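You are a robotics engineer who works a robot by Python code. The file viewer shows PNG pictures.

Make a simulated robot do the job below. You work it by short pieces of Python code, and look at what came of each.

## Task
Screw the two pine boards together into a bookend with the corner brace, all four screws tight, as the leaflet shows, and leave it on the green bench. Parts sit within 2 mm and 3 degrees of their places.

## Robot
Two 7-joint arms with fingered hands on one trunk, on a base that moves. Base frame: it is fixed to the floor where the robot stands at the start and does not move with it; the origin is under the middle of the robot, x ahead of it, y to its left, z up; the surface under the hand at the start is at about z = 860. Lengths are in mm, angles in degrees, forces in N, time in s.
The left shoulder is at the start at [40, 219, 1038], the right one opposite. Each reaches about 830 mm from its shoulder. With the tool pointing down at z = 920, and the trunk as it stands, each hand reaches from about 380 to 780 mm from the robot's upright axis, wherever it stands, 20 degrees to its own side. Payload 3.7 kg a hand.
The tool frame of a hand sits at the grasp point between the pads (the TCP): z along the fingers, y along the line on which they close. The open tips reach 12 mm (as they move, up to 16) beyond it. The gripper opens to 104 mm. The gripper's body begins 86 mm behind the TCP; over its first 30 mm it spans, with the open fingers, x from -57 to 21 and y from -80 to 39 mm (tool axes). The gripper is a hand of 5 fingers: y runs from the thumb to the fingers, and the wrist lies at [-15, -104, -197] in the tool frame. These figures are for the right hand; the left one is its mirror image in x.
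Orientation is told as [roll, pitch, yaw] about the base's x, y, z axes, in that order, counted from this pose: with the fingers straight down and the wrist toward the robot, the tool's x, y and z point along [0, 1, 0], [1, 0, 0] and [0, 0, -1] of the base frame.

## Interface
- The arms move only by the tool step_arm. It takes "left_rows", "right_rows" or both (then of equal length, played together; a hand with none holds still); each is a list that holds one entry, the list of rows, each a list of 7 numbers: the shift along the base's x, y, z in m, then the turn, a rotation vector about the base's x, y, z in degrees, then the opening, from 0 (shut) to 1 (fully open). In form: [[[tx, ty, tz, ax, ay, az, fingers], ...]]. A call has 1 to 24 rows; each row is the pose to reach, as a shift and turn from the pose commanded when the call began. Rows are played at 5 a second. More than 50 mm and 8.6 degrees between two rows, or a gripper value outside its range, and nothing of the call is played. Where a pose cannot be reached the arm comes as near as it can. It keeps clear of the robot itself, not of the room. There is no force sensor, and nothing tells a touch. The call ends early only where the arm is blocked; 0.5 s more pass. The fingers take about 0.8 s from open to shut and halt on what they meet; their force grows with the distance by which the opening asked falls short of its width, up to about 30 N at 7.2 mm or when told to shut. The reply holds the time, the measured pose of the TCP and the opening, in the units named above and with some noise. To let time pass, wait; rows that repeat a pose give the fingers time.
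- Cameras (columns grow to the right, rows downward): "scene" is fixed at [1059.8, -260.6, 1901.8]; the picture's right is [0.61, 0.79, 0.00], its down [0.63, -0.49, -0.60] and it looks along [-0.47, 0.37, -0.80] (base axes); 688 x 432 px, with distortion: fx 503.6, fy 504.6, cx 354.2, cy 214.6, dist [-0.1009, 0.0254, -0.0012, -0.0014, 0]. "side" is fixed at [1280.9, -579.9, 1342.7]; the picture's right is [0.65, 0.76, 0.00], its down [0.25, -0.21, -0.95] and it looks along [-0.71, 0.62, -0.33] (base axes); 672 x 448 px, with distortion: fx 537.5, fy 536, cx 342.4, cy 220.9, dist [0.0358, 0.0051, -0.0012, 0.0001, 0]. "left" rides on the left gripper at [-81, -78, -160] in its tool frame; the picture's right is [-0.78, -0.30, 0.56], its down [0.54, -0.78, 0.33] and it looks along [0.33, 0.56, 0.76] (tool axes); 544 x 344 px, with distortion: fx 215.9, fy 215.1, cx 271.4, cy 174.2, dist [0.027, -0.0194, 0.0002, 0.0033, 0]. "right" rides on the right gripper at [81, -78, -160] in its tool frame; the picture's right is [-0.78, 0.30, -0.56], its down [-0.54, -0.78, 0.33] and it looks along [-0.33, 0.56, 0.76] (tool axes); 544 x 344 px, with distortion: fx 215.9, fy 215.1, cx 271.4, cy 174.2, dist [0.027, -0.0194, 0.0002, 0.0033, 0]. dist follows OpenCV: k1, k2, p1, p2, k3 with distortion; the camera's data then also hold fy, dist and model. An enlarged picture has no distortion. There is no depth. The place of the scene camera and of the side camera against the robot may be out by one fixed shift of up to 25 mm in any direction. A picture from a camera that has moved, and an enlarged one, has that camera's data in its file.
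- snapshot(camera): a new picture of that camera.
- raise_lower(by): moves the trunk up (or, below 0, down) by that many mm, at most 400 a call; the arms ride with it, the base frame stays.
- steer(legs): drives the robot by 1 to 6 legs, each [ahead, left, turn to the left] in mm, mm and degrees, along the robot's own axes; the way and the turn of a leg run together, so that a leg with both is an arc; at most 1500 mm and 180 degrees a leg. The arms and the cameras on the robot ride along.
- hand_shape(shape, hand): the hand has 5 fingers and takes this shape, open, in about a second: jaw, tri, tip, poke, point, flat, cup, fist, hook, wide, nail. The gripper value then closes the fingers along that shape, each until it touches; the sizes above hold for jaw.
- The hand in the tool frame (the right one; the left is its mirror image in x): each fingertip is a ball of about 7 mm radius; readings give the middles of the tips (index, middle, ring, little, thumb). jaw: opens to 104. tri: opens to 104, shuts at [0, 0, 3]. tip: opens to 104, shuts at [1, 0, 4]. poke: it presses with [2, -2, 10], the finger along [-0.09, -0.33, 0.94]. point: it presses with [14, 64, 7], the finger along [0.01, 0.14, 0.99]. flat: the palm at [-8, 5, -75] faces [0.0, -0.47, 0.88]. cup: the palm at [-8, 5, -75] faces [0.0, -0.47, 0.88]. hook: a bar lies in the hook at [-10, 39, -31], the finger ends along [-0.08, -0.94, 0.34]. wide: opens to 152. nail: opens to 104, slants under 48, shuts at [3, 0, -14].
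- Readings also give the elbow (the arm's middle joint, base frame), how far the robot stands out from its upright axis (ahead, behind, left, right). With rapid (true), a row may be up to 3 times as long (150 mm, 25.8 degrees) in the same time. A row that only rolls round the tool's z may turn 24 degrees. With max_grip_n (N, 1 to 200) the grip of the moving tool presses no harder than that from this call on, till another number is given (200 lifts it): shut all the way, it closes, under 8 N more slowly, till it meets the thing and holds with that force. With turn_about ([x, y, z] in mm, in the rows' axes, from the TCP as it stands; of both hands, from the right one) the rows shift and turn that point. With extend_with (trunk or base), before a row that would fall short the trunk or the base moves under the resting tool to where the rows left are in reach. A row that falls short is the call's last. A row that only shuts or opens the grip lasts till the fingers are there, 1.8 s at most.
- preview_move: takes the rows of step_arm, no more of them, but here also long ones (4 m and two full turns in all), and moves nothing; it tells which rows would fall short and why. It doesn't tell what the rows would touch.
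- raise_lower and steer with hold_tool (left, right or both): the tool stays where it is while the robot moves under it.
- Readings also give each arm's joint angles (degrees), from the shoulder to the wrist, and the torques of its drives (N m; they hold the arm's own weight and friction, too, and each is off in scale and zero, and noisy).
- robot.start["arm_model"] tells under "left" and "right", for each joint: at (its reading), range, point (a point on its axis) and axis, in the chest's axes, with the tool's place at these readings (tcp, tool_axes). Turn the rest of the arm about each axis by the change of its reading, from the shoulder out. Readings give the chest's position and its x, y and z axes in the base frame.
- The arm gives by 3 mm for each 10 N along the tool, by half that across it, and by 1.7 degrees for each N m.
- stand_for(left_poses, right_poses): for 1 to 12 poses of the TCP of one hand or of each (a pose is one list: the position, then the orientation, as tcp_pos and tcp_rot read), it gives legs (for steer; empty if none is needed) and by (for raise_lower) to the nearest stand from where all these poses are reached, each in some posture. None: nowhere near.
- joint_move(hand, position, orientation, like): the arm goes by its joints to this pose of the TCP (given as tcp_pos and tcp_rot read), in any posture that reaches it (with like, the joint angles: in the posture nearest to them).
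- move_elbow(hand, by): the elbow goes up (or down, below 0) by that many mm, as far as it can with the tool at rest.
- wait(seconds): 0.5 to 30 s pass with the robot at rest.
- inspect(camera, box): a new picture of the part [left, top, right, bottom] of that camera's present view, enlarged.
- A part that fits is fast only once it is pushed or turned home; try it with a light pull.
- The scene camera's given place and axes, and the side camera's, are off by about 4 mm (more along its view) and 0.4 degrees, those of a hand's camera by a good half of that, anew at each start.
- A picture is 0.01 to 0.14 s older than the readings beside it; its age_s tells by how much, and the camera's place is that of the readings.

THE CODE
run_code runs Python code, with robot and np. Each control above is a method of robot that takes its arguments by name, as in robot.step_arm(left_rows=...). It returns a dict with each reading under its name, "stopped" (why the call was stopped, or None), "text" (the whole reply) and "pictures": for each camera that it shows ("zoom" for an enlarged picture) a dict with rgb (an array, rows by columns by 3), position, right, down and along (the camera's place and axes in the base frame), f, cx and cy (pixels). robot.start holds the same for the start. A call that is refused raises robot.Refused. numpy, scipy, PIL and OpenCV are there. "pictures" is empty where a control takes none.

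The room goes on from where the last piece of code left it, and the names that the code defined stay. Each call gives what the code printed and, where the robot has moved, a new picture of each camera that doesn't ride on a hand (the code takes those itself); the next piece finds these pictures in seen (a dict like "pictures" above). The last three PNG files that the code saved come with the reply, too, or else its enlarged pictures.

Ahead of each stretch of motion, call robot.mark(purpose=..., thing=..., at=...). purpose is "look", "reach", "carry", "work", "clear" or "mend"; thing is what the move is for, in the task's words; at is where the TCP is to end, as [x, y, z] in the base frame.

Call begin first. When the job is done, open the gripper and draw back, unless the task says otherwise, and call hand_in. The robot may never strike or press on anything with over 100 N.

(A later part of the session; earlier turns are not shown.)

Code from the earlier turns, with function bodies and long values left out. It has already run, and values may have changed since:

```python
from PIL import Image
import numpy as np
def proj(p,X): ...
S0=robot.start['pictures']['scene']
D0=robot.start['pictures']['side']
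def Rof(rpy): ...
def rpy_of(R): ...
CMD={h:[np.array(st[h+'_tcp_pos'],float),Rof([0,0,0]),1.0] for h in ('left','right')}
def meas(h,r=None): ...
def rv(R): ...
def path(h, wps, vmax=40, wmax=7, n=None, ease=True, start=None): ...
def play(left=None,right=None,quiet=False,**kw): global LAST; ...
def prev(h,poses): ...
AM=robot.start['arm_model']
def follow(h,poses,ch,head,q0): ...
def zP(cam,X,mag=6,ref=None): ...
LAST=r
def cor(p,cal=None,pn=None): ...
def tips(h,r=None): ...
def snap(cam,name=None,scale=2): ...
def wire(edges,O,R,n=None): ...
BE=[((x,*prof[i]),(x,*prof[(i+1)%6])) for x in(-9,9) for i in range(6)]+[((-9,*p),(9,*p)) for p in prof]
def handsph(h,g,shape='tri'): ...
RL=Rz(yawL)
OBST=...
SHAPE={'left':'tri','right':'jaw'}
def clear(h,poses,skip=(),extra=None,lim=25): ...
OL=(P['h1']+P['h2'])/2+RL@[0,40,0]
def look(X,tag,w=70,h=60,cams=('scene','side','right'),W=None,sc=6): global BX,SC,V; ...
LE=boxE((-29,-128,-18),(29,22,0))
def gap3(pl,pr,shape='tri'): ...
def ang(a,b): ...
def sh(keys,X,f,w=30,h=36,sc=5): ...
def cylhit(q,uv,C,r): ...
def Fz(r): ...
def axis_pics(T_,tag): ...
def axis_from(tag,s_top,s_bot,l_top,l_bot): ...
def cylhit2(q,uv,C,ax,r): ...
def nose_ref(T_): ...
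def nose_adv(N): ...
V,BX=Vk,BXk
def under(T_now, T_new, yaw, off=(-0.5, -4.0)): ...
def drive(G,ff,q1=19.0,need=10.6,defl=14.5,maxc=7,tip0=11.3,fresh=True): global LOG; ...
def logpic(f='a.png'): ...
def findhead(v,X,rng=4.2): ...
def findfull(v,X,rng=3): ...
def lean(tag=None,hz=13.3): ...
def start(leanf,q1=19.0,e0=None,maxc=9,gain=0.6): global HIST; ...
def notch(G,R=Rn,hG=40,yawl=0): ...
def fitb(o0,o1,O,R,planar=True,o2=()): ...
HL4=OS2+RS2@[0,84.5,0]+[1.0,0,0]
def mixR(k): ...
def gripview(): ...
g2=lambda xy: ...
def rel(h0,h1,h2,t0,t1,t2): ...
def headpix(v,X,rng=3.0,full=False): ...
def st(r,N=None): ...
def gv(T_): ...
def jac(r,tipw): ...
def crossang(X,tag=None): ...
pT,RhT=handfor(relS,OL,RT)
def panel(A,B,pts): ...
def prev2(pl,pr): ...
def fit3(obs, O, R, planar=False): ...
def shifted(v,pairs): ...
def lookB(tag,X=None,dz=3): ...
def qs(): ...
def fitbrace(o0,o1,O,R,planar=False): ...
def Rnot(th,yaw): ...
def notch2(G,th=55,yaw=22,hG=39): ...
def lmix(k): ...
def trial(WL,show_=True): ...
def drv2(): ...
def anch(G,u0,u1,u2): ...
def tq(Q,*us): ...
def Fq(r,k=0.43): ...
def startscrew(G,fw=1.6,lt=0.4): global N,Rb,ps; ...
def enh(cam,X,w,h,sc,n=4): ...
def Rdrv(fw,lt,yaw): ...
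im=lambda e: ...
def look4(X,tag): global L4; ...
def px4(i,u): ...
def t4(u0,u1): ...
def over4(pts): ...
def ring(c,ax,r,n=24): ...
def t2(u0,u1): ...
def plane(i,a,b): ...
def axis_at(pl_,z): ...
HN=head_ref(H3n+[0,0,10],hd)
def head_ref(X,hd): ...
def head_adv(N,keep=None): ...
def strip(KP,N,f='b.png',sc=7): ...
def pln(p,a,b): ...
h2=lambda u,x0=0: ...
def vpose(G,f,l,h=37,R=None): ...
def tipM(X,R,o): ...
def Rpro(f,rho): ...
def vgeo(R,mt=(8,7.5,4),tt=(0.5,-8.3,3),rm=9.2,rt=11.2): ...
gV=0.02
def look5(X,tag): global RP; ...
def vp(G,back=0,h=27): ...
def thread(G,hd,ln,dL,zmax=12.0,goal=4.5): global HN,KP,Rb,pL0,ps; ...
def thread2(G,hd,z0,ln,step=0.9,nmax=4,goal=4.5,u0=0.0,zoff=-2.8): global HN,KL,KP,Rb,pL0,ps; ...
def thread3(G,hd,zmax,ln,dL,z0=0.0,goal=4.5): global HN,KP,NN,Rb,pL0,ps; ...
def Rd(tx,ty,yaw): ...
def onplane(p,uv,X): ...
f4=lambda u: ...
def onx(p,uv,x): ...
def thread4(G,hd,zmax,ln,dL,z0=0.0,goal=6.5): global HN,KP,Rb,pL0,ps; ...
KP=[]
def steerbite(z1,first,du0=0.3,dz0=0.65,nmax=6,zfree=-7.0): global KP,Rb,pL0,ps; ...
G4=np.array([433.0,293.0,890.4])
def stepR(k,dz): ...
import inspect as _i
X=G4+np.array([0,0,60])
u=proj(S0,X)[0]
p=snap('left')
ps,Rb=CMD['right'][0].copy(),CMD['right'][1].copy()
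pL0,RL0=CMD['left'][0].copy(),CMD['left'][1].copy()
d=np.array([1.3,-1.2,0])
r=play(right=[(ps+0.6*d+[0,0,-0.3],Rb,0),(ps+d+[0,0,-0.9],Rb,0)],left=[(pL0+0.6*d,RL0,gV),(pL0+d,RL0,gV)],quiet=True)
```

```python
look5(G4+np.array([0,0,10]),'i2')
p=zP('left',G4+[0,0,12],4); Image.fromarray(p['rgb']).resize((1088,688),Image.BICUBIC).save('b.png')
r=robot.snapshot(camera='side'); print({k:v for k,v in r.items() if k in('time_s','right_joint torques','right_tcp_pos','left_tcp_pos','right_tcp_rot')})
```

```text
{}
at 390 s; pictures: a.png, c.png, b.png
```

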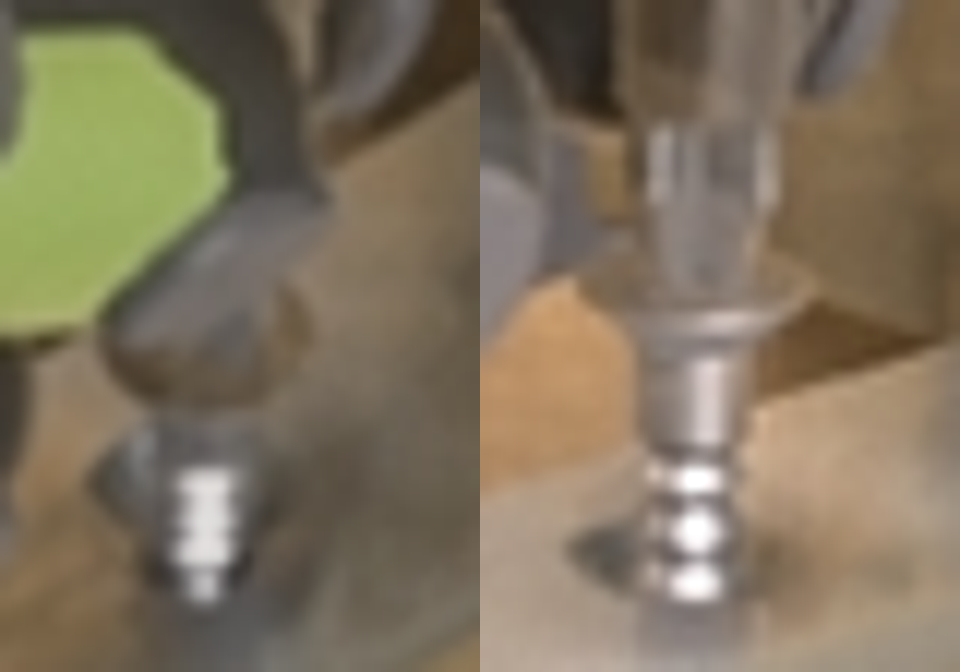

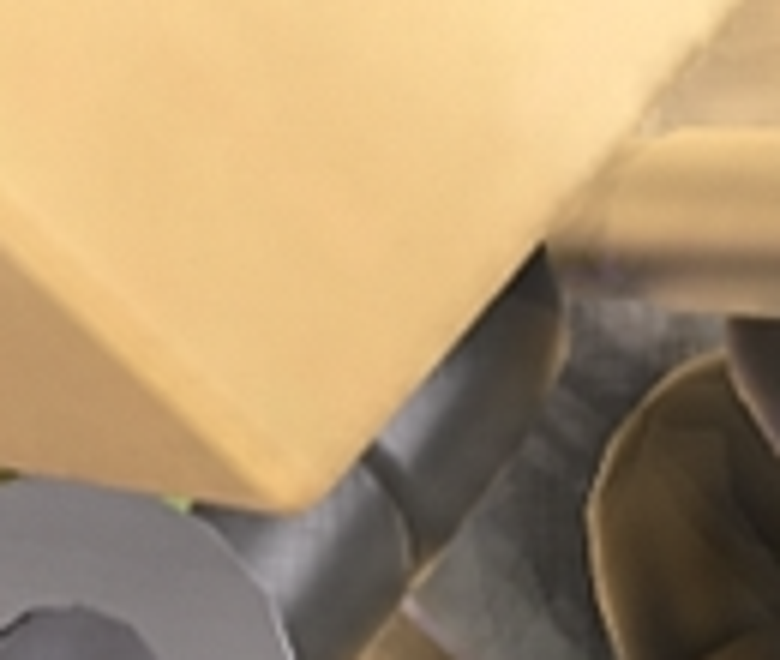

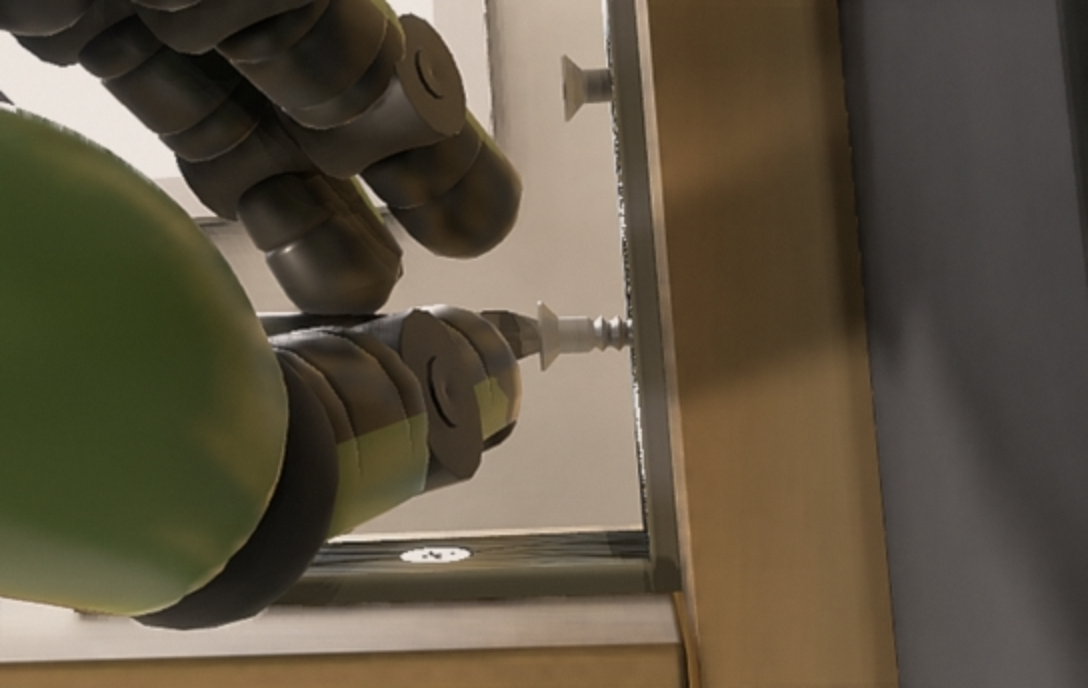

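```python
r=robot.wait(seconds=0.5); LAST=r
print(r['time_s'],'q',r['right_joint torques'],r['right_tcp_pos'],r['right_tcp_rot'],r['left_tcp_pos'],r['left_tcp_rot'],r['left_joint torques'],r['left_fingertips'])
print(CMD['right'][0], rpy_of(CMD['right'][1])); print(CMD['left'][0], rpy_of(CMD['left'][1]))
print('flex', rv(Rof(r['right_tcp_rot'])@CMD['right'][1].T))
look4(G4+np.array([0,0,10]),'i3')
print(t4((207,335),(695,290)), t4((203,545),(690,565)))
```

```text
390.6 q [13.77, -0.58, 5.07, -0.42, 0.36, -0.07, 0.02] [441.1, 299.9, 1041.9] [-8.3, 9.7, 13.2] [427.2, 285.8, 918.3] [62.1, -17.0, -62.0] [8.52, -0.35, 5.54, 3.29, -0.78, -0.17, 0.02] [[-8.8, 8.2, 3.9], [7.9, 9.3, 4.1], [25.3, -6.4, -55.0], [35.9, -8.7, -61.4], [-0.5, -9.3, 2.3]]
[ 440.95  299.6  1038.02] [-8.22 10.34 13.11]
[430.22 282.89 917.4 ] [ 62. -17. -62.]
flex [ 0.07 -0.64  0.1 ]
(array([433.23, 290.85, 903.12]), [0.0, 0.0]) (array([434.89, 289.46, 894.08]), [0.1, 0.1])
at 391 s; pictures: scene, side, a.png, b.png, c.png
```

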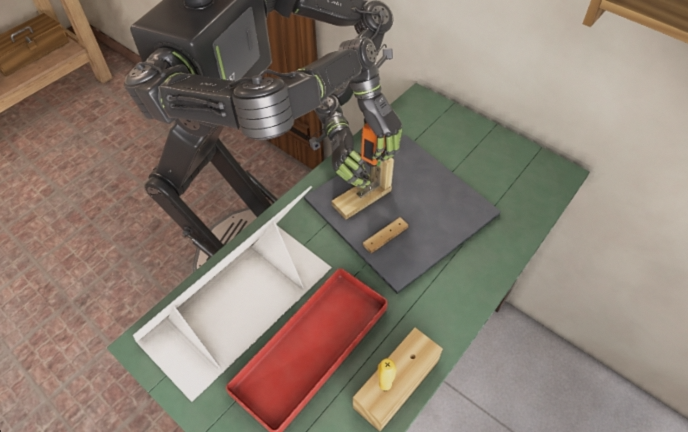

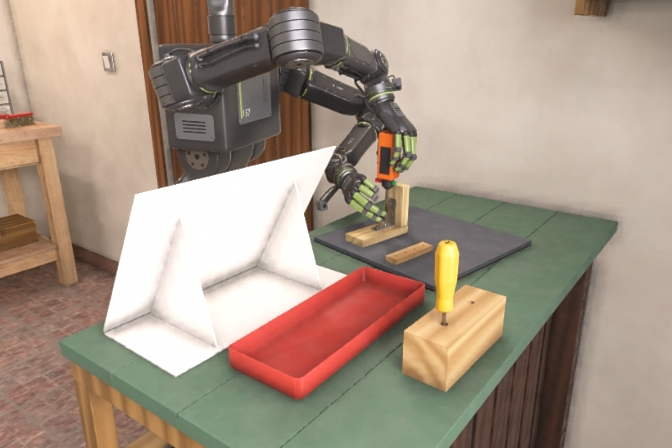

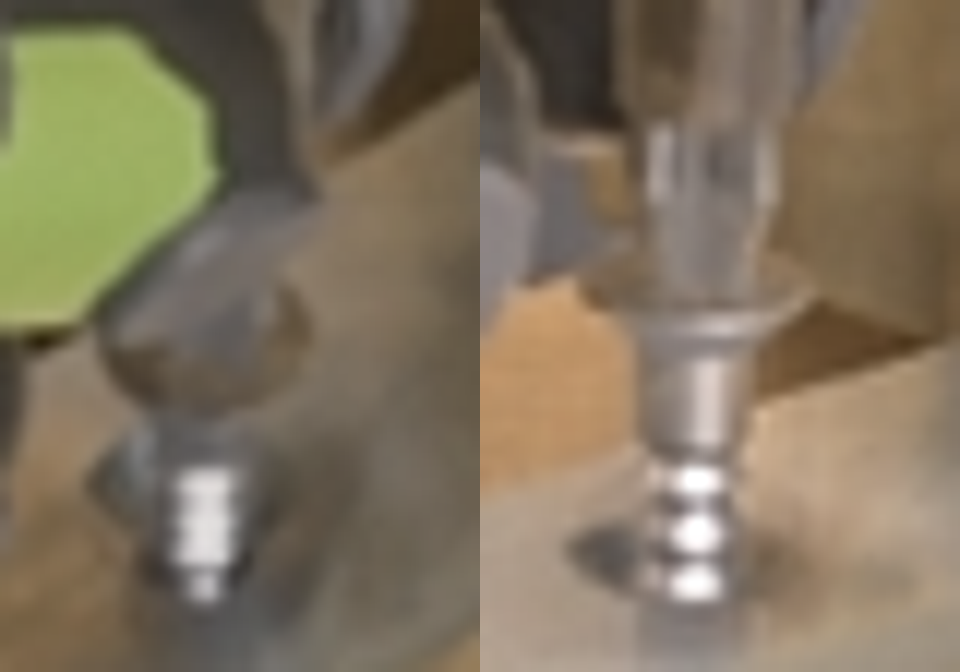

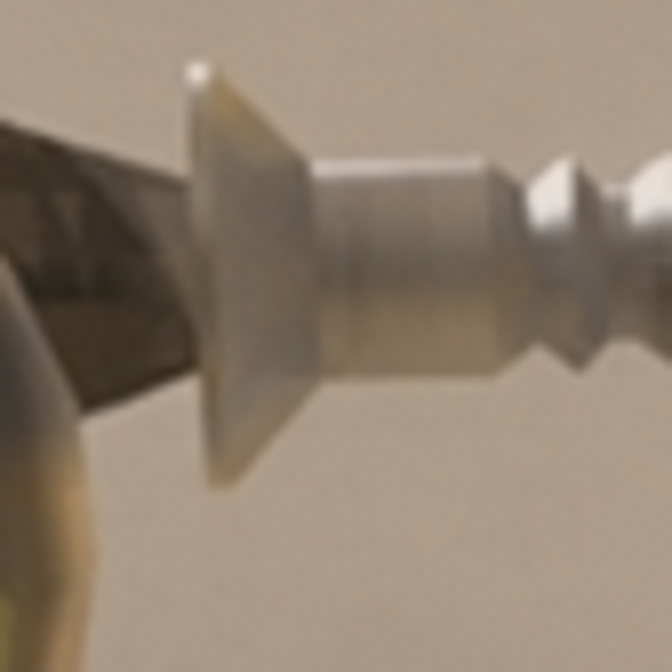

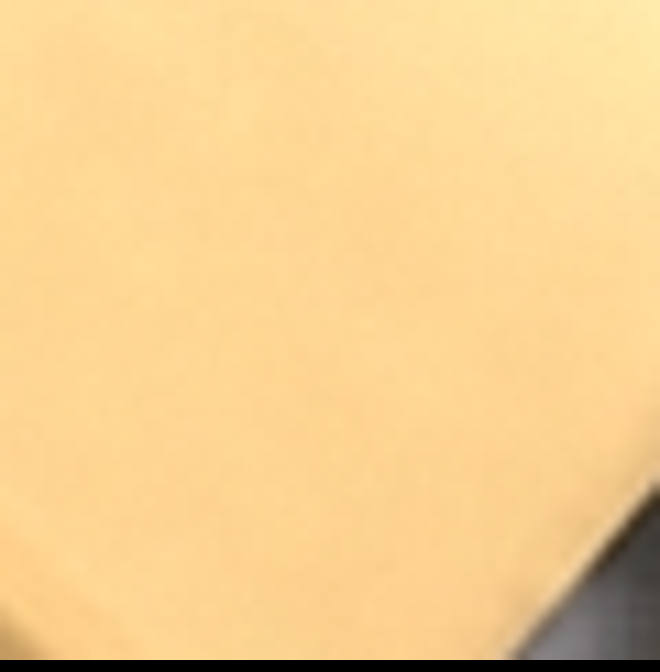

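```python
def thread5(G,hd,zmax,ln,dL,zok=-2.4,zfail=-2.6,goal=6.5):
    global HN,KP,ps,Rb,pL0
    HN=head_ref(G+[0,0,10],hd); KP=[]
    ps,Rb=CMD['right'][0].copy(),CMD['right'][1].copy(); pL0,RL0=CMD['left'][0].copy(),CMD['left'][1].copy()
    ln=np.array(ln,float); dL=np.array(dL,float)
    Rr=lambda z,k=1:(ps+k*ln+[0,0,-z],Rb,0); Ll=lambda s:(pL0+s*dL,RL0,gV)
    r=play(right=[Rr(zmax*0.85,0.9),Rr(zmax),Rr(zmax+0.5)],left=[Ll(1),Ll(1),Ll(1)],quiet=True)
    z=zmax+0.5; ok=False; adv=0
    for k in range(3):
        du,dz,sc=head_adv(HN,KP); print(r['time_s'],'q1',r['right_joint torques'][0],'du,dz,score',du,dz,sc,'z',z,r['right_tcp_pos'],r['right_tcp_rot'],r['left_tcp_pos'])
        if sc>0.62 and abs(du)<1.0:
            if dz>2.2:
                ok=True; adv=dz
                if dz>=goal-2.5 or k==2: break
                z+=1.5
            elif k<2: z+=1.5
            else: break
            r=play(right=[Rr(z)],quiet=True)
        else: break
    zz=(adv+0.7+zok if ok else zfail)
    r=play(right=[Rr((z+zz)/2-1,0.5),Rr(zz,0.2)],quiet=True)
    print(r['time_s'],'q1',r['right_joint torques'][0],head_adv(HN,KP),ok)
    return ok
G4o=G4.copy(); G4=np.array([433.0,291.1,890.4]); hd=np.array([433.23,290.85,903.12])
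robot.mark(purpose='work',thing='fourth screw: start its thread',at=list(CMD['right'][0]+[0,-3.3,-8.5]))
ok=thread5(G4,hd,8.5,(-0.1,-3.3,0),(0,0,0))
strip(KP,HN,'d.png')
look4(G4+np.array([0,0,10]),'i4')
strip(KP,HN,'c.png')
```

```text
391.7 q1 7.59 du,dz,score -0.02 1.59 0.81 z 9.0 [440.2, 299.4, 1040.1] [-7.9, 9.3, 13.5] [427.7, 282.6, 918.7]
392.8 q1 8.19 du,dz,score -0.08 4.19 0.69 z 10.5 [439.4, 299.9, 1038.1] [-7.8, 9.4, 13.5] [427.7, 283.8, 918.0]
394.1 q1 15.89 (0.3, 5.31, 0.66) True
at 394 s; pictures: scene, side, a.png, b.png, c.png
```

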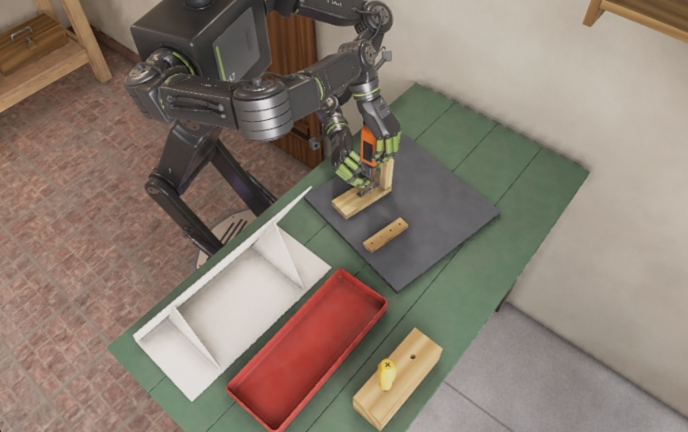

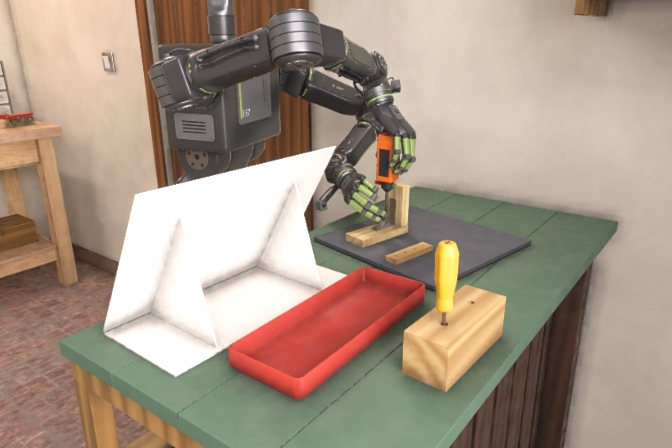

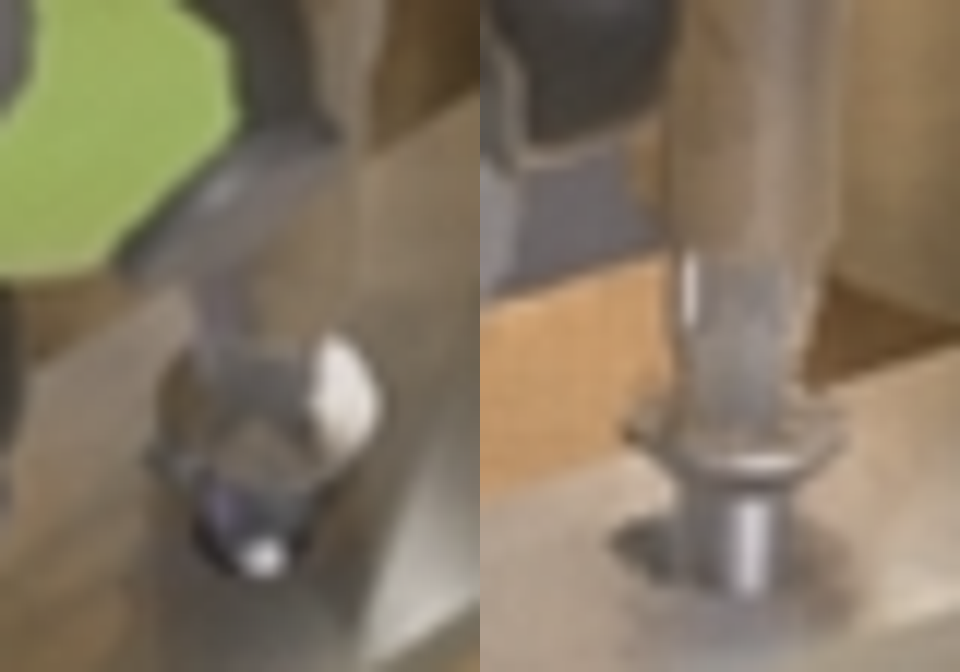

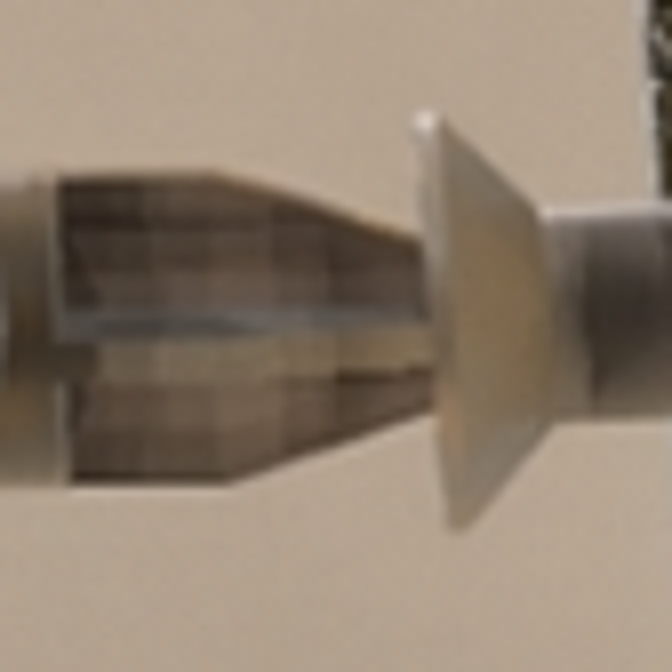

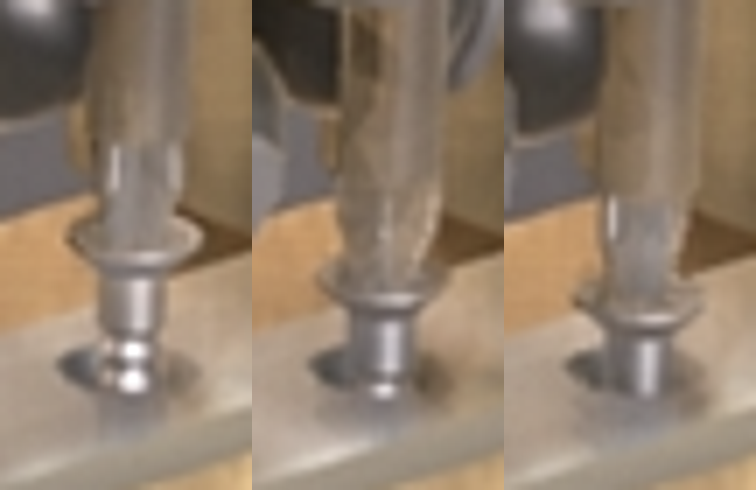

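```python
import linecache,re
keys=[k for k in linecache.cache if re.fullmatch(r'code\d+',k)]
keys.sort(key=lambda k:int(k[4:]))
print(len(keys),keys[:3],keys[-3:])
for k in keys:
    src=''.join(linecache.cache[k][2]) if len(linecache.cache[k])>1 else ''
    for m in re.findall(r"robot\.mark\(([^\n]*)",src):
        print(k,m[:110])
```

```text
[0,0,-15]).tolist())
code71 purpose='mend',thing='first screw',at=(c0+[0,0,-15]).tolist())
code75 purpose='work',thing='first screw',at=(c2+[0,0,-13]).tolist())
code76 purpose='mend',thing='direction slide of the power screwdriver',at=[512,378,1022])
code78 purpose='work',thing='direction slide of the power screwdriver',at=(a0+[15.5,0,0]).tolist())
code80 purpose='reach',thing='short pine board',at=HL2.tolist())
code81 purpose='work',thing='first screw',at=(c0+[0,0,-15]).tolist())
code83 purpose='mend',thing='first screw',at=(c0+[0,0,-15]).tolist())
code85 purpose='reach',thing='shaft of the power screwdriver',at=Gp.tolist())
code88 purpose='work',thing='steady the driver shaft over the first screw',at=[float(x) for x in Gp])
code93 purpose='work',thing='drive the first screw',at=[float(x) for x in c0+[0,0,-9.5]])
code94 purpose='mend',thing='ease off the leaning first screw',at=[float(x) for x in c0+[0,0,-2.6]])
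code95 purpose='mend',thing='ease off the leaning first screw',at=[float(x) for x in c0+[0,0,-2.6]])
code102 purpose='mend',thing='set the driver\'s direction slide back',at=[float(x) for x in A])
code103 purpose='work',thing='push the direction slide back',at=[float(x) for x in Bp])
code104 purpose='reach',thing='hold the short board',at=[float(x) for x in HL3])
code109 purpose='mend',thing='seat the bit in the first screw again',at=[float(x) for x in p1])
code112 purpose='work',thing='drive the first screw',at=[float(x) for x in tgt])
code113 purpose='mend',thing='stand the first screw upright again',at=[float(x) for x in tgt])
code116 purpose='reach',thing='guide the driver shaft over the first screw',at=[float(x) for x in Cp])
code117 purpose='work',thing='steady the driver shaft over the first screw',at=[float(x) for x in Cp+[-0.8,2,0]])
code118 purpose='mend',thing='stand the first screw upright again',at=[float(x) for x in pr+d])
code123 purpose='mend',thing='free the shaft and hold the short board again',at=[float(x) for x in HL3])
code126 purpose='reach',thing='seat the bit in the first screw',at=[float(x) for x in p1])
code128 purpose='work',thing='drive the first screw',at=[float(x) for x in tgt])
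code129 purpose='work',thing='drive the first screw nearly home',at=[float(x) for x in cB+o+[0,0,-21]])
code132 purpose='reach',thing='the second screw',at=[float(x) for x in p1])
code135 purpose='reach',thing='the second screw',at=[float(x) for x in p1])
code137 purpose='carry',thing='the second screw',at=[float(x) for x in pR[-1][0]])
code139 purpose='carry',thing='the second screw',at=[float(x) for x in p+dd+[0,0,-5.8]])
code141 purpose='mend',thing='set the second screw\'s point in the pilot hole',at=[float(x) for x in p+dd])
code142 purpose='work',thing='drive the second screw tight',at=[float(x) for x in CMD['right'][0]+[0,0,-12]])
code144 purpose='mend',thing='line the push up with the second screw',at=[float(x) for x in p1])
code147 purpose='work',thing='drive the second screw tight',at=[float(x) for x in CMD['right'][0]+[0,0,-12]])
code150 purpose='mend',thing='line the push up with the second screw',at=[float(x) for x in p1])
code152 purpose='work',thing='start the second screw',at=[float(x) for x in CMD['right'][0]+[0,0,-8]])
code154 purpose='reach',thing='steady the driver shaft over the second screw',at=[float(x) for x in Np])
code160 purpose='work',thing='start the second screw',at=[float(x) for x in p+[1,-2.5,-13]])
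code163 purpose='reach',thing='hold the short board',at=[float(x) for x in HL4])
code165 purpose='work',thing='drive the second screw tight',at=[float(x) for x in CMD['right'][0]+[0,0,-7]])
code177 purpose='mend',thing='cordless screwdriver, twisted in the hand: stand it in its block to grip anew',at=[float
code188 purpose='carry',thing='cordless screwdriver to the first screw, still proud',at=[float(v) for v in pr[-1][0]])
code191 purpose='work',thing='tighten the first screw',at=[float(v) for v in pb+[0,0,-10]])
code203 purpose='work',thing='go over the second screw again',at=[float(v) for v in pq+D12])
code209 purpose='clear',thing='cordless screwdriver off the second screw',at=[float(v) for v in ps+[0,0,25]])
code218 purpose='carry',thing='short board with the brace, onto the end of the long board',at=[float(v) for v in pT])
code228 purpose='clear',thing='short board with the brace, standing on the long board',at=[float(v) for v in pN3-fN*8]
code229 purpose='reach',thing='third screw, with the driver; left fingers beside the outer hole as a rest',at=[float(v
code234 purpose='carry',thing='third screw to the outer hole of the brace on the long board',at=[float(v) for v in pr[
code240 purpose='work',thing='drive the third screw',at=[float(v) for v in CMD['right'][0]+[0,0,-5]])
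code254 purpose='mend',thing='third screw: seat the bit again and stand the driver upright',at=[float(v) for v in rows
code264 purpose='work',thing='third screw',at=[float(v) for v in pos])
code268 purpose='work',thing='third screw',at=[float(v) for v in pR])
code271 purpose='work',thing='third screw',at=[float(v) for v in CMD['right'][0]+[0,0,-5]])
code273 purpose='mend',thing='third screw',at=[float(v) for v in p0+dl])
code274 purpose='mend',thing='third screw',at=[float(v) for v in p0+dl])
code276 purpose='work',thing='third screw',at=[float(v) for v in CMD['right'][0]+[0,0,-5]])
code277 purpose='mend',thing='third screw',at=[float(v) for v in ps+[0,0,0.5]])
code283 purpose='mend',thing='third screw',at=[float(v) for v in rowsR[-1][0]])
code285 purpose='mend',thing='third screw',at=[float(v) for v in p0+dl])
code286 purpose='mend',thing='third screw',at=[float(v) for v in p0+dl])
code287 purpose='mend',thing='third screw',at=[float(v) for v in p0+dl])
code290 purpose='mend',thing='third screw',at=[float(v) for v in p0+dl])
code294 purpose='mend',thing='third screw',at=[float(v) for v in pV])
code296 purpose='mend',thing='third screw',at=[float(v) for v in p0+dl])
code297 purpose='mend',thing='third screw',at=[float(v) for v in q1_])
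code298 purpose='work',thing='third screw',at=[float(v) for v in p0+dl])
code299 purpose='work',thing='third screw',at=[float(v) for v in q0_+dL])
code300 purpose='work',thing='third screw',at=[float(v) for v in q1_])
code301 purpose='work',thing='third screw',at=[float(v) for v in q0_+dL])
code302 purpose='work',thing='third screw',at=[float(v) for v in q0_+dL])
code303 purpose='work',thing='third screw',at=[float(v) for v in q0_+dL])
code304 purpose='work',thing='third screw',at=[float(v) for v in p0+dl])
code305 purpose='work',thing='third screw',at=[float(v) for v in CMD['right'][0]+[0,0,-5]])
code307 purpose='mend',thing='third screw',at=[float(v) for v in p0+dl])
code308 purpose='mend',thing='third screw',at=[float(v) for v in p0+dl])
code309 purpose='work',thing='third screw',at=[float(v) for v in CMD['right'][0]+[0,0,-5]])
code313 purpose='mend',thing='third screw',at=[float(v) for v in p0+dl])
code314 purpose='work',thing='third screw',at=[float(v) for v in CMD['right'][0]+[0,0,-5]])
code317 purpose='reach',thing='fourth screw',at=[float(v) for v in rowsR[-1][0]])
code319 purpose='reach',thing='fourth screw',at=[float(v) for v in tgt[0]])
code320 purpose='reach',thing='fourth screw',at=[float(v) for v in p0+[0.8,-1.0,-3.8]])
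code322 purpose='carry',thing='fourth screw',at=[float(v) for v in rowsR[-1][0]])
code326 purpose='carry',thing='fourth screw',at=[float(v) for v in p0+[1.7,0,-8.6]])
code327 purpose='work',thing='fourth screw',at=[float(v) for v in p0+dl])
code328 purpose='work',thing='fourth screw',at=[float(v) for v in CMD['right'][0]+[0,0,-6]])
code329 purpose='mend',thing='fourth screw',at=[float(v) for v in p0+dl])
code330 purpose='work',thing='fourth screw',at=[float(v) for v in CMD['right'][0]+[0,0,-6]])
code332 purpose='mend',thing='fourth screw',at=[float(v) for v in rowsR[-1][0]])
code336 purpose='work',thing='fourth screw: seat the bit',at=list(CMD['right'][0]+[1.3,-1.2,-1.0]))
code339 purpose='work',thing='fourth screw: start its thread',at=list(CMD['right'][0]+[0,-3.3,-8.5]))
at 394 s; pictures: none, as the robot has not moved
```

```python
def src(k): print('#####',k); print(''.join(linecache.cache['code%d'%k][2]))
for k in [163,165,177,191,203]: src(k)
```

```text
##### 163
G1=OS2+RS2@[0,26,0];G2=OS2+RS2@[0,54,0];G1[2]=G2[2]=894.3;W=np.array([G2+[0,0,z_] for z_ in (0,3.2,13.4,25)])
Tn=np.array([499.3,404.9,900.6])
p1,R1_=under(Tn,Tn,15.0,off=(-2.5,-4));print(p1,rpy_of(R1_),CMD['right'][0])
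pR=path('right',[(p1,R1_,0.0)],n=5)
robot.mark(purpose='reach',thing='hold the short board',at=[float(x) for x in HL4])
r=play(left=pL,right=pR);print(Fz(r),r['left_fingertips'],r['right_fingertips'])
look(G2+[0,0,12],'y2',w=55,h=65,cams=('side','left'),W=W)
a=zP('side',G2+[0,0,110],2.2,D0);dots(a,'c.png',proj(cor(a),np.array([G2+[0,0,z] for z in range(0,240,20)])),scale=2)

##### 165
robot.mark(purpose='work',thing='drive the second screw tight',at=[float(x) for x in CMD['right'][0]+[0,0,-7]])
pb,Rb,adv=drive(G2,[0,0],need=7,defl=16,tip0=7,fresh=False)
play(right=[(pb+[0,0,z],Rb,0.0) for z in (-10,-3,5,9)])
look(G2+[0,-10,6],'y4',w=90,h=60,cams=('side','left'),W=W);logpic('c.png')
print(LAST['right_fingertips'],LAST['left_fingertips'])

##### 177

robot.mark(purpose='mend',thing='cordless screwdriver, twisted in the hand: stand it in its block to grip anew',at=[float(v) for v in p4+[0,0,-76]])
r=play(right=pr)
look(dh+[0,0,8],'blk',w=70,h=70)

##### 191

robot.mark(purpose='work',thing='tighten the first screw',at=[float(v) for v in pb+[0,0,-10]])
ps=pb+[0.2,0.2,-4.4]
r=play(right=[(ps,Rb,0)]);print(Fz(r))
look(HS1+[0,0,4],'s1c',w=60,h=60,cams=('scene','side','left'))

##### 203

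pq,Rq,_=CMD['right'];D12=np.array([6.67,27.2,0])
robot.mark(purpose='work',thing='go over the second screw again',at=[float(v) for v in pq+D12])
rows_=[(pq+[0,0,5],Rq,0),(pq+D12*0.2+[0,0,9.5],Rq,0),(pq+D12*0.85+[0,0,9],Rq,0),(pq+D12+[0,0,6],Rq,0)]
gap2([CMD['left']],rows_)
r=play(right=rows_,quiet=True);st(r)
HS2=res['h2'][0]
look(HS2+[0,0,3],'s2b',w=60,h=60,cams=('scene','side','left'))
at 394 s; pictures: none, as the robot has not moved
```

```python
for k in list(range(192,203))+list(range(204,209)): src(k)
print(HL4, rpy_of(RhT), pT)
```

```text
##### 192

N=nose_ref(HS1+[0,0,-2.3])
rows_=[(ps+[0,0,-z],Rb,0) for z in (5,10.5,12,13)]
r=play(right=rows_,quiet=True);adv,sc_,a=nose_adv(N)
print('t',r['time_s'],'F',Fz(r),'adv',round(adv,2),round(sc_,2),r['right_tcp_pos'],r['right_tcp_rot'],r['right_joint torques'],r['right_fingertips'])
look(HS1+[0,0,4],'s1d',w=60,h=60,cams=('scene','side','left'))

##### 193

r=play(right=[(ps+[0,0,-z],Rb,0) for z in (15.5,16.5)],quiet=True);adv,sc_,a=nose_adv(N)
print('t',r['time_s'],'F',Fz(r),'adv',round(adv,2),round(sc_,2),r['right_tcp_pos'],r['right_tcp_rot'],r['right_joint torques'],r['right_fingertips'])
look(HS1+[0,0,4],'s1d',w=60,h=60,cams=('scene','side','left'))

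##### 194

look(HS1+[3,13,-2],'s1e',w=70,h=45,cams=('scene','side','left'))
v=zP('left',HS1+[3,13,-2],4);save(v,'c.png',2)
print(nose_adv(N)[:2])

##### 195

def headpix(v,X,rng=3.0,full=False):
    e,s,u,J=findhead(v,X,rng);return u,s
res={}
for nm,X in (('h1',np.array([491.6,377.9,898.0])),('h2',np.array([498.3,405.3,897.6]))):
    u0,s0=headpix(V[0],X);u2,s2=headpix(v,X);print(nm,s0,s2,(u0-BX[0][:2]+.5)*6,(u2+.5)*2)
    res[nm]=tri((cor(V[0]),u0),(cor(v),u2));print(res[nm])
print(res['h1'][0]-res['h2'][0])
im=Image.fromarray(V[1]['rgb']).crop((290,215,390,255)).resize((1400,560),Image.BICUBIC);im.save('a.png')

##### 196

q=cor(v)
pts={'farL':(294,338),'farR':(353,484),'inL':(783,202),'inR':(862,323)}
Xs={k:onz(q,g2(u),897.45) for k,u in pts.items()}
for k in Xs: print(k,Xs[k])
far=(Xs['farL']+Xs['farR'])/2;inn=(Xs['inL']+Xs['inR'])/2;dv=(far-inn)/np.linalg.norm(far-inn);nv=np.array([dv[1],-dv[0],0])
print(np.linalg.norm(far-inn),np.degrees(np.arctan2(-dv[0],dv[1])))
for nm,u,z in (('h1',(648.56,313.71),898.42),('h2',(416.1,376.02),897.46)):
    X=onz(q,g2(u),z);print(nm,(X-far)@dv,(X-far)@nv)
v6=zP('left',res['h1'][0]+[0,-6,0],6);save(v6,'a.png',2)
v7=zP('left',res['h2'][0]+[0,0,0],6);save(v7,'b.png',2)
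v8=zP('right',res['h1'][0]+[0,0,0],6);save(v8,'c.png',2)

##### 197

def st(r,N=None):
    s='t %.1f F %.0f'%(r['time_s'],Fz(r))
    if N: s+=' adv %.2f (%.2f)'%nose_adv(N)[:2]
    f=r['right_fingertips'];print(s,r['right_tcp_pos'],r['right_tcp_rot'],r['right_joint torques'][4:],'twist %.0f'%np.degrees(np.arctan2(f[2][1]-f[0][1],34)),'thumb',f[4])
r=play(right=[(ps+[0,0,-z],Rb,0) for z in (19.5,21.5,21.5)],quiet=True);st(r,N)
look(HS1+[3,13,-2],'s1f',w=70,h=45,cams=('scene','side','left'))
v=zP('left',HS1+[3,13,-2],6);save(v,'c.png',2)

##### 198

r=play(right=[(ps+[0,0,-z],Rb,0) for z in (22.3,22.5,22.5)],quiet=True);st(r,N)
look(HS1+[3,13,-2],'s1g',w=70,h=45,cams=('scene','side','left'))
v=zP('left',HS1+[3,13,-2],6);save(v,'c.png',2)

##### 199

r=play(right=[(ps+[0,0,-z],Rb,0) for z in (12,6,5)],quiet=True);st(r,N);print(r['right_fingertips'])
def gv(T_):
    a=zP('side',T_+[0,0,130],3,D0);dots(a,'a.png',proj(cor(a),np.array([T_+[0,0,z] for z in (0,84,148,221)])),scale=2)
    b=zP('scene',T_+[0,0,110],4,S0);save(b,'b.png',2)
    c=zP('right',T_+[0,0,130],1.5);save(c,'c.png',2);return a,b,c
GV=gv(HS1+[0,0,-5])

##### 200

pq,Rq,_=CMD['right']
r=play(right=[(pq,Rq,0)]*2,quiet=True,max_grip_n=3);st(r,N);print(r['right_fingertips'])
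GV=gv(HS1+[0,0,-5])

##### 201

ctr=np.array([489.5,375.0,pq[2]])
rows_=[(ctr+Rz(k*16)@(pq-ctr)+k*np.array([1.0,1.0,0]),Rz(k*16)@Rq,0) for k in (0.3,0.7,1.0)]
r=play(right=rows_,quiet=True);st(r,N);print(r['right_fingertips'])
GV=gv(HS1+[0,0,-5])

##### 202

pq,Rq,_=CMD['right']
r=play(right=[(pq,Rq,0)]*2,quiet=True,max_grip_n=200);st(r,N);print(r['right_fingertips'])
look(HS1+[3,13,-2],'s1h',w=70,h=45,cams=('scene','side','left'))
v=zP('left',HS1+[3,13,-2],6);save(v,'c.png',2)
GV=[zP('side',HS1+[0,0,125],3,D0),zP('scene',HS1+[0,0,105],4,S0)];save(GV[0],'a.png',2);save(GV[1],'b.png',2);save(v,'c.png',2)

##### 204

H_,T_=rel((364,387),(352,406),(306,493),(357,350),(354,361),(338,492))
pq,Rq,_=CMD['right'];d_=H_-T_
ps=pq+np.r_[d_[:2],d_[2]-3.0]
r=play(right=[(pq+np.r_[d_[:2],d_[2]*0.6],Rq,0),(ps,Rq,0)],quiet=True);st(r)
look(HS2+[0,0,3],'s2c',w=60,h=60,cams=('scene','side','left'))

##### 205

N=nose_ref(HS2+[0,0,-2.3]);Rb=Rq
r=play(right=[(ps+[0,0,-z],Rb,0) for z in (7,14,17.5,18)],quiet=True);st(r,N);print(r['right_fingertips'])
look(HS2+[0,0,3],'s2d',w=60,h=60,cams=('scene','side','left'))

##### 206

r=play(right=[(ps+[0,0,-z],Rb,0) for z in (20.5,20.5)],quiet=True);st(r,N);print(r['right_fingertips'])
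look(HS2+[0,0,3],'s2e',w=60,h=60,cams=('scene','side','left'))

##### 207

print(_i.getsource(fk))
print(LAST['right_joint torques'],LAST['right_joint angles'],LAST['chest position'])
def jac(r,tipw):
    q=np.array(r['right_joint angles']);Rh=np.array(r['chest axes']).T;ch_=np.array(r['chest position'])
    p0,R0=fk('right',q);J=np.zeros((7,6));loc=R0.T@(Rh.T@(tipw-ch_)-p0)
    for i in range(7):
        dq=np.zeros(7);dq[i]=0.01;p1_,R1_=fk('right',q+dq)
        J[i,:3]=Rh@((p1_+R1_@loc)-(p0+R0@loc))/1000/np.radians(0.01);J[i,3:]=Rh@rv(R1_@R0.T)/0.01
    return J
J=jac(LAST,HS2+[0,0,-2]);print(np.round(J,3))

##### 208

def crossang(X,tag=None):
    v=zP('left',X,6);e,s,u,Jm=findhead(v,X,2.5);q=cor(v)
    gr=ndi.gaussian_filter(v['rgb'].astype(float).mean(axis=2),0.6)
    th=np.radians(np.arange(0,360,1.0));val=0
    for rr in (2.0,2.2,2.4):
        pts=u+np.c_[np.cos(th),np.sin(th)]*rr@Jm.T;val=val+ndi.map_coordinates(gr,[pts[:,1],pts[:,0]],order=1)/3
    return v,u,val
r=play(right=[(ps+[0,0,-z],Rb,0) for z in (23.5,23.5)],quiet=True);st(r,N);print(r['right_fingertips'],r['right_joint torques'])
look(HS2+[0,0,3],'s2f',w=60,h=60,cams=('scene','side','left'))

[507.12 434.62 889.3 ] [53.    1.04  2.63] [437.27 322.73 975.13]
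at 394 s; pictures: none, as the robot has not moved
```

```python
print(np.round(CMD['left'][1],2)); print(np.round(tips('left')-meas('left',LAST)[0],1))
s=handsph('left',gV,'tri'); c=s[:,:3]@CMD['left'][1].T
print(np.round(np.c_[c,s[:,3],c[:,2]-s[:,3]]))
print(LE, BE)
print(OBST['long'],OBST['short'],OBST['leaf'],OBST['table'])
```

```text
[[ 0.29  0.45  0.84]
 [ 0.45 -0.84  0.29]
 [ 0.84  0.29 -0.45]]
[[  4.3  -9.8  -6.8]
 [  9.7  -2.2   8.6]
 [-41.8   0.9  44.3]
 [-45.1   5.8  55.4]
 [ -1.2   6.2  -4.4]]
[[  -2.    8.   -4.    8.  -12.]
 [ -27.    9.    5.   11.   -6.]
 [ -59.   17.   11.   13.   -2.]
 [ -96.   22.   22.   24.   -2.]
 [ -84.  -24.   60.   40.   20.]
 [-138.   12.   59.   45.   14.]
 [-209.   37.   71.   50.   21.]
 [-194.  -17.  -19.   26.  -45.]
 [-187.    1.   17.   12.    5.]
 [   5.   -9.   -6.    8.  -14.]
 [  -7.  -22.    5.   10.   -5.]
 [ -22.  -42.   21.   11.   10.]
 [ -52.  -51.   36.   13.   23.]
 [  10.   -2.    8.    8.    1.]
 [  -2.  -14.   19.   10.    9.]
 [ -17.  -35.   35.   11.   24.]
 [ -47.  -43.   50.   13.   37.]
 [ -40.    2.   42.    8.   34.]
 [ -41.    5.   55.    8.   47.]
 [ -18.  -19.   48.   11.   37.]
 [ -24.  -10.   63.   11.   52.]
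 [ -48.  -25.   71.   18.   53.]]
[([-29, -128, -18], [29, -128, -18]), ([-29, -128, 0], [29, -128, 0]), ([-29, 22, -18], [29, 22, -18]), ([-29, 22, 0], [29, 22, 0]), ([-29, -128, -18], [-29, 22, -18]), ([-29, -128, 0], [-29, 22, 0]), ([29, -128, -18], [29, 22, -18]), ([29, -128, 0], [29, 22, 0]), ([-29, -128, -18], [-29, -128, 0]), ([-29, 22, -18], [-29, 22, 0]), ([29, -128, -18], [29, -128, 0]), ([29, 22, -18], [29, 22, 0])] [((-9, 0, 0), (-9, 65, 0)), ((-9, 65, 0), (-9, 65, 3.2)), ((-9, 65, 3.2), (-9, 3.2, 3.2)), ((-9, 3.2, 3.2), (-9, 3.2, 65)), ((-9, 3.2, 65), (-9, 0, 65)), ((-9, 0, 65), (-9, 0, 0)), ((9, 0, 0), (9, 65, 0)), ((9, 65, 0), (9, 65, 3.2)), ((9, 65, 3.2), (9, 3.2, 3.2)), ((9, 3.2, 3.2), (9, 3.2, 65)), ((9, 3.2, 65), (9, 0, 65)), ((9, 0, 65), (9, 0, 0)), ((-9, 0, 0), (9, 0, 0)), ((-9, 65, 0), (9, 65, 0)), ((-9, 65, 3.2), (9, 65, 3.2)), ((-9, 3.2, 3.2), (9, 3.2, 3.2)), ((-9, 3.2, 65), (9, 3.2, 65)), ((-9, 0, 65), (9, 0, 65))]
(array([434.59, 317.7 , 890.39]), array([[ 1.  , -0.05,  0.  ],
       [ 0.05,  1.  ,  0.  ],
       [ 0.  ,  0.  ,  1.  ]]), array([ -29, -128,  -18]), array([29, 22,  0])) (array([433.49, 317.65, 890.39]), array([[ 1.  , -0.05,  0.  ],
       [ 0.05,  1.  ,  0.  ],
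       [ 0.  ,  0.  ,  1.  ]]), array([-29.5,   0. ,   0. ]), array([ 29. ,  22. , 100.3])) (array([ 509.5 ,   72.21, 1125.61]), array([[ 0.19, -0.51,  0.84],
       [-0.98, -0.1 ,  0.16],
       [ 0.  , -0.85, -0.53]]), array([ 0,  0, -4]), array([420, 297,   4])) (array([317,   0, 866]), array([[ 0.98, -0.21,  0.  ],
       [ 0.21,  0.98,  0.  ],
       [ 0.  ,  0.  ,  1.  ]]), array([   0, -420, -100]), array([600, 720,   0]))
at 394 s; pictures: none, as the robot has not moved
```

```python
O_=OL+[-2.5,1,0]
Wm=wire(LE,O_,RL)
look(O_+[0,-55,0],'lb',w=215,h=135,cams=('scene','side'),W=None,sc=3)
for i in (0,1):
    print([tuple(np.round((proj(cor(V[i]),O_+RL@np.array(m))[0]-BX[i][:2]+.5)*3)) for m in [(-29,-128,0),(29,-128,0),(29,22,0),(29,-128,-18),(-29,-128,-18),(29,22,-18)]])
```

```text
[(np.float64(135.0), np.float64(556.0)), (np.float64(400.0), np.float64(805.0)), (np.float64(1191.0), np.float64(268.0)), (np.float64(401.0), np.float64(883.0)), (np.float64(139.0), np.float64(635.0)), (np.float64(1184.0), np.float64(348.0))]
[(np.float64(111.0), np.float64(490.0)), (np.float64(433.0), np.float64(608.0)), (np.float64(1211.0), np.float64(330.0)), (np.float64(432.0), np.float64(742.0)), (np.float64(111.0), np.float64(620.0)), (np.float64(1206.0), np.float64(455.0))]
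at 394 s; pictures: a.png, b.png
```

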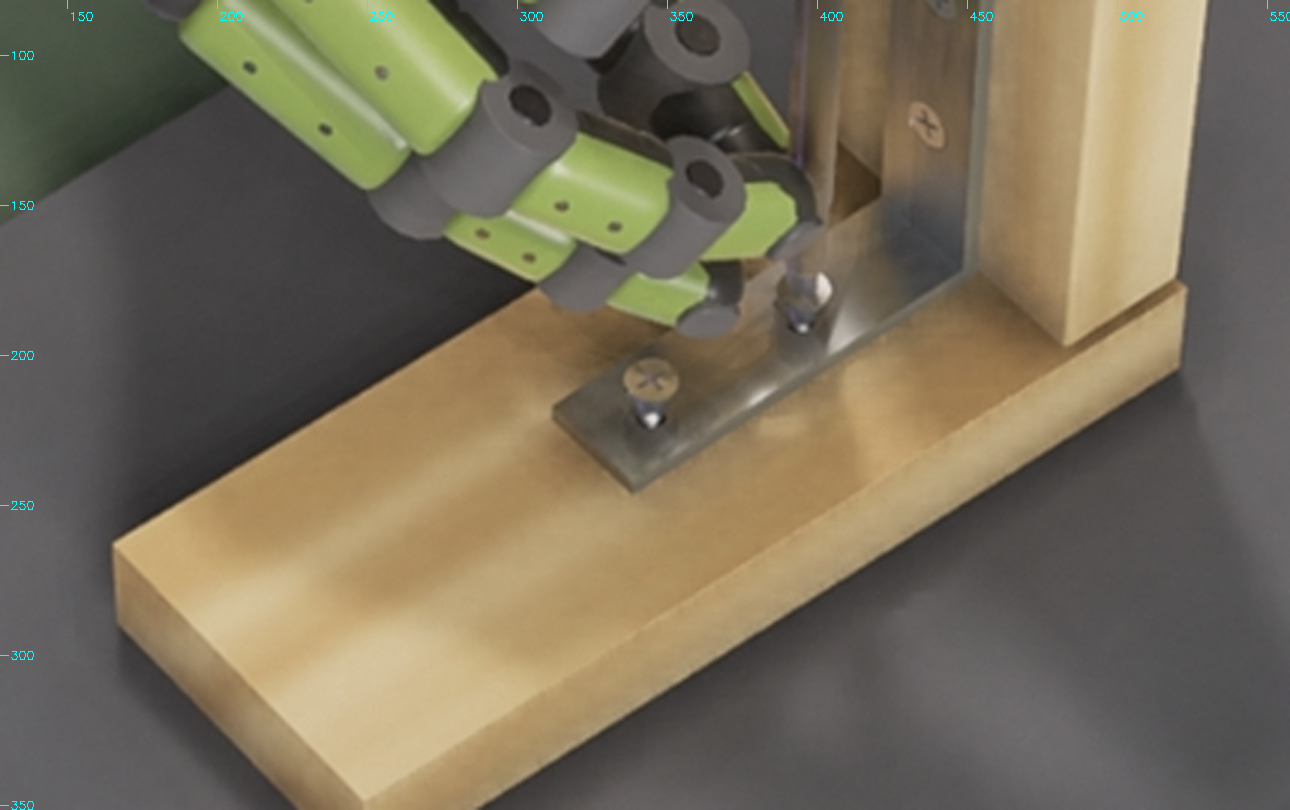

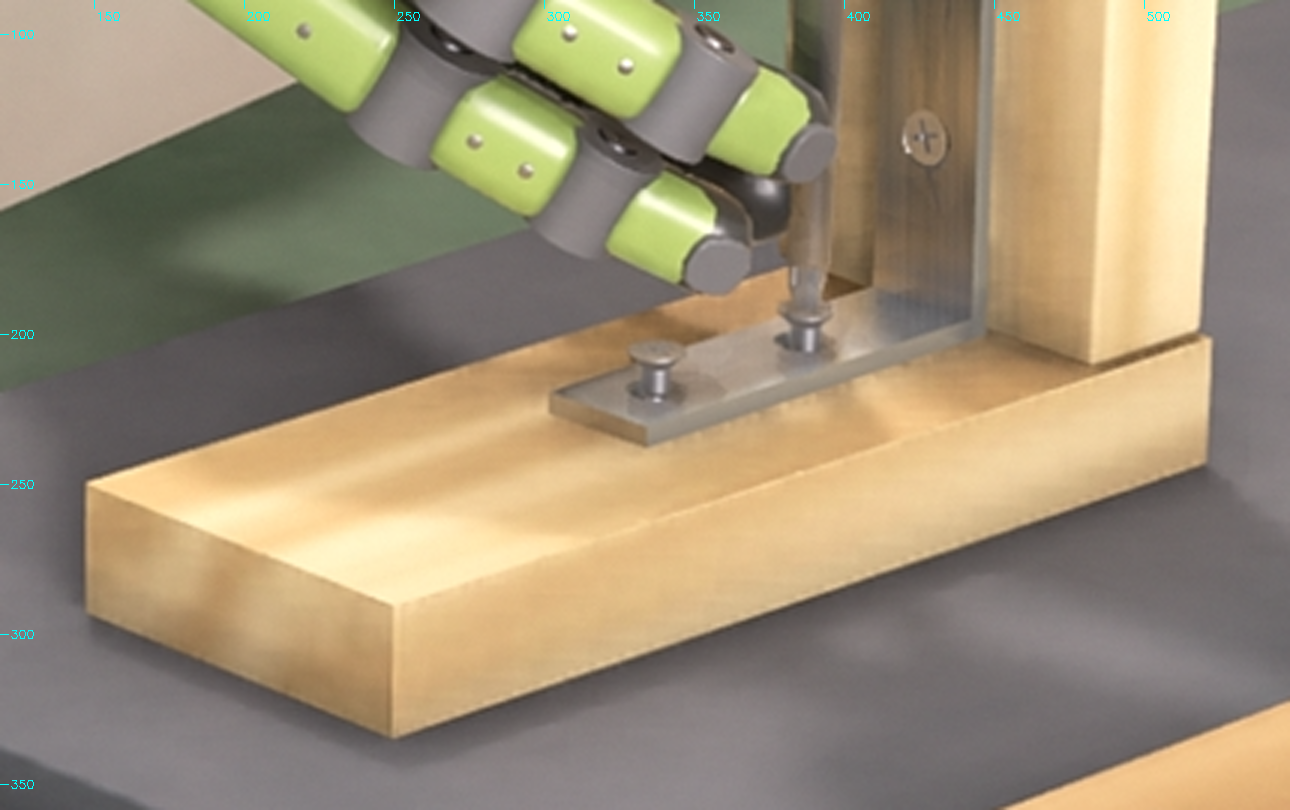

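```python
OL2,RL2=fitb([((-29,-128,0),(113,543)),((29,-128,0),(364,800)),((29,22,0),(1186,285)),((-29,-128,-17.5),(118,626)),((29,22,-17.5),(1179,367))],
 [((-29,-128,0),(86,483)),((29,-128,0),(394,604)),((29,22,0),(1210,339)),((29,-128,-17.5),(394,738)),((-29,-128,-17.5),(86,612)),((29,22,-17.5),(1206,462))],O_,RL,planar=True)
print('h3',t2((651,379),(657,352)),'h4',t2((803,293),(804,316)))
print(OL2+RL2@[0,-26,0],OL2+RL2@[0,-54,0],OL2+RL2@[-29,-110,0])
OBST['long']=(OL2,RL2,np.array([-29,-128,-18]),np.array([29,22,0]))
RA=CMD['left'][1].copy()
side=OL2+RL2@[-29,-112,0]
pA=side+[-11.3,9.8,0]; pA[2]=890.5; print(pA)
p0=CMD['left'][0]
pl=path('left',[(p0+[-13,-13,1],RA,gV),(pA+[-8,14,20],RA,gV),(pA+[-5,1,3],RA,gV),(pA+[-2,0,0],RA,gV)],vmax=22)
print(len(pl)); SHAPE; clear('left',pl,lim=40); _=prev('left',pl)
o=follow('left',pl,np.array(LAST['chest position']),28.7,LAST['left_joint angles']); print(np.round(o[-1][0]),o[-1][1],np.round(o[-1][2]), AM['left']['range'])
```

```text
res [ 0.4  0.2  0.3  0.3 -0.   1.3  0.1 -2.  -0.1 -0.2  0.3  0.4  0.1  0.8 -0.3  0.1 -0.4 -0.5  0.3 -0.5 -0.7 -0.2]
[433.82 316.7  890.39] [0.   0.   0.28]
h3 (array([433.91, 262.98, 898.71]), [0.2, 0.2]) h4 (array([433.61, 290.91, 897.12]), [0.0, 0.0])
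[433.95 290.7  890.39] [434.08 262.7  890.39] [405.36 206.56 890.39]
[394.07 214.36 890.5 ]
7
clearance left {'mat': (3.0, 6, [-8.0, 8.04, 4.0]), 'table': (10.8, 6, [-8.0, 8.04, 4.0]), 'short': (19.2, 0, [-0.0, -18.04, -22.0]), 'long': (1.2, 6, [-8.0, 8.04, 4.0]), 'brace': (10.7, 0, [-8.0, 8.04, 4.0]), 'brace2': (19.6, 0, [-0.0, -9.04, 2.0])}
every row is in reach
left fingertips at the last pose, as now bent (base frame): [[395.0, 205.0, 884.0], [400.0, 213.0, 899.0], [349.0, 216.0, 935.0], [346.0, 220.0, 946.0], [390.0, 221.0, 887.0]]
[  57.   24. -117.  118.  -44.  -62.   44.] 0.00022955314525282202 [ 122.  522. 1057.] [[-66.0, 170.0], [-23.0, 147.0], [-147.0, 147.0], [2.0, 144.0], [-164.0, 164.0], [-115.0, 115.0], [-172.0, 172.0]]
at 394 s; pictures: scene, side
```

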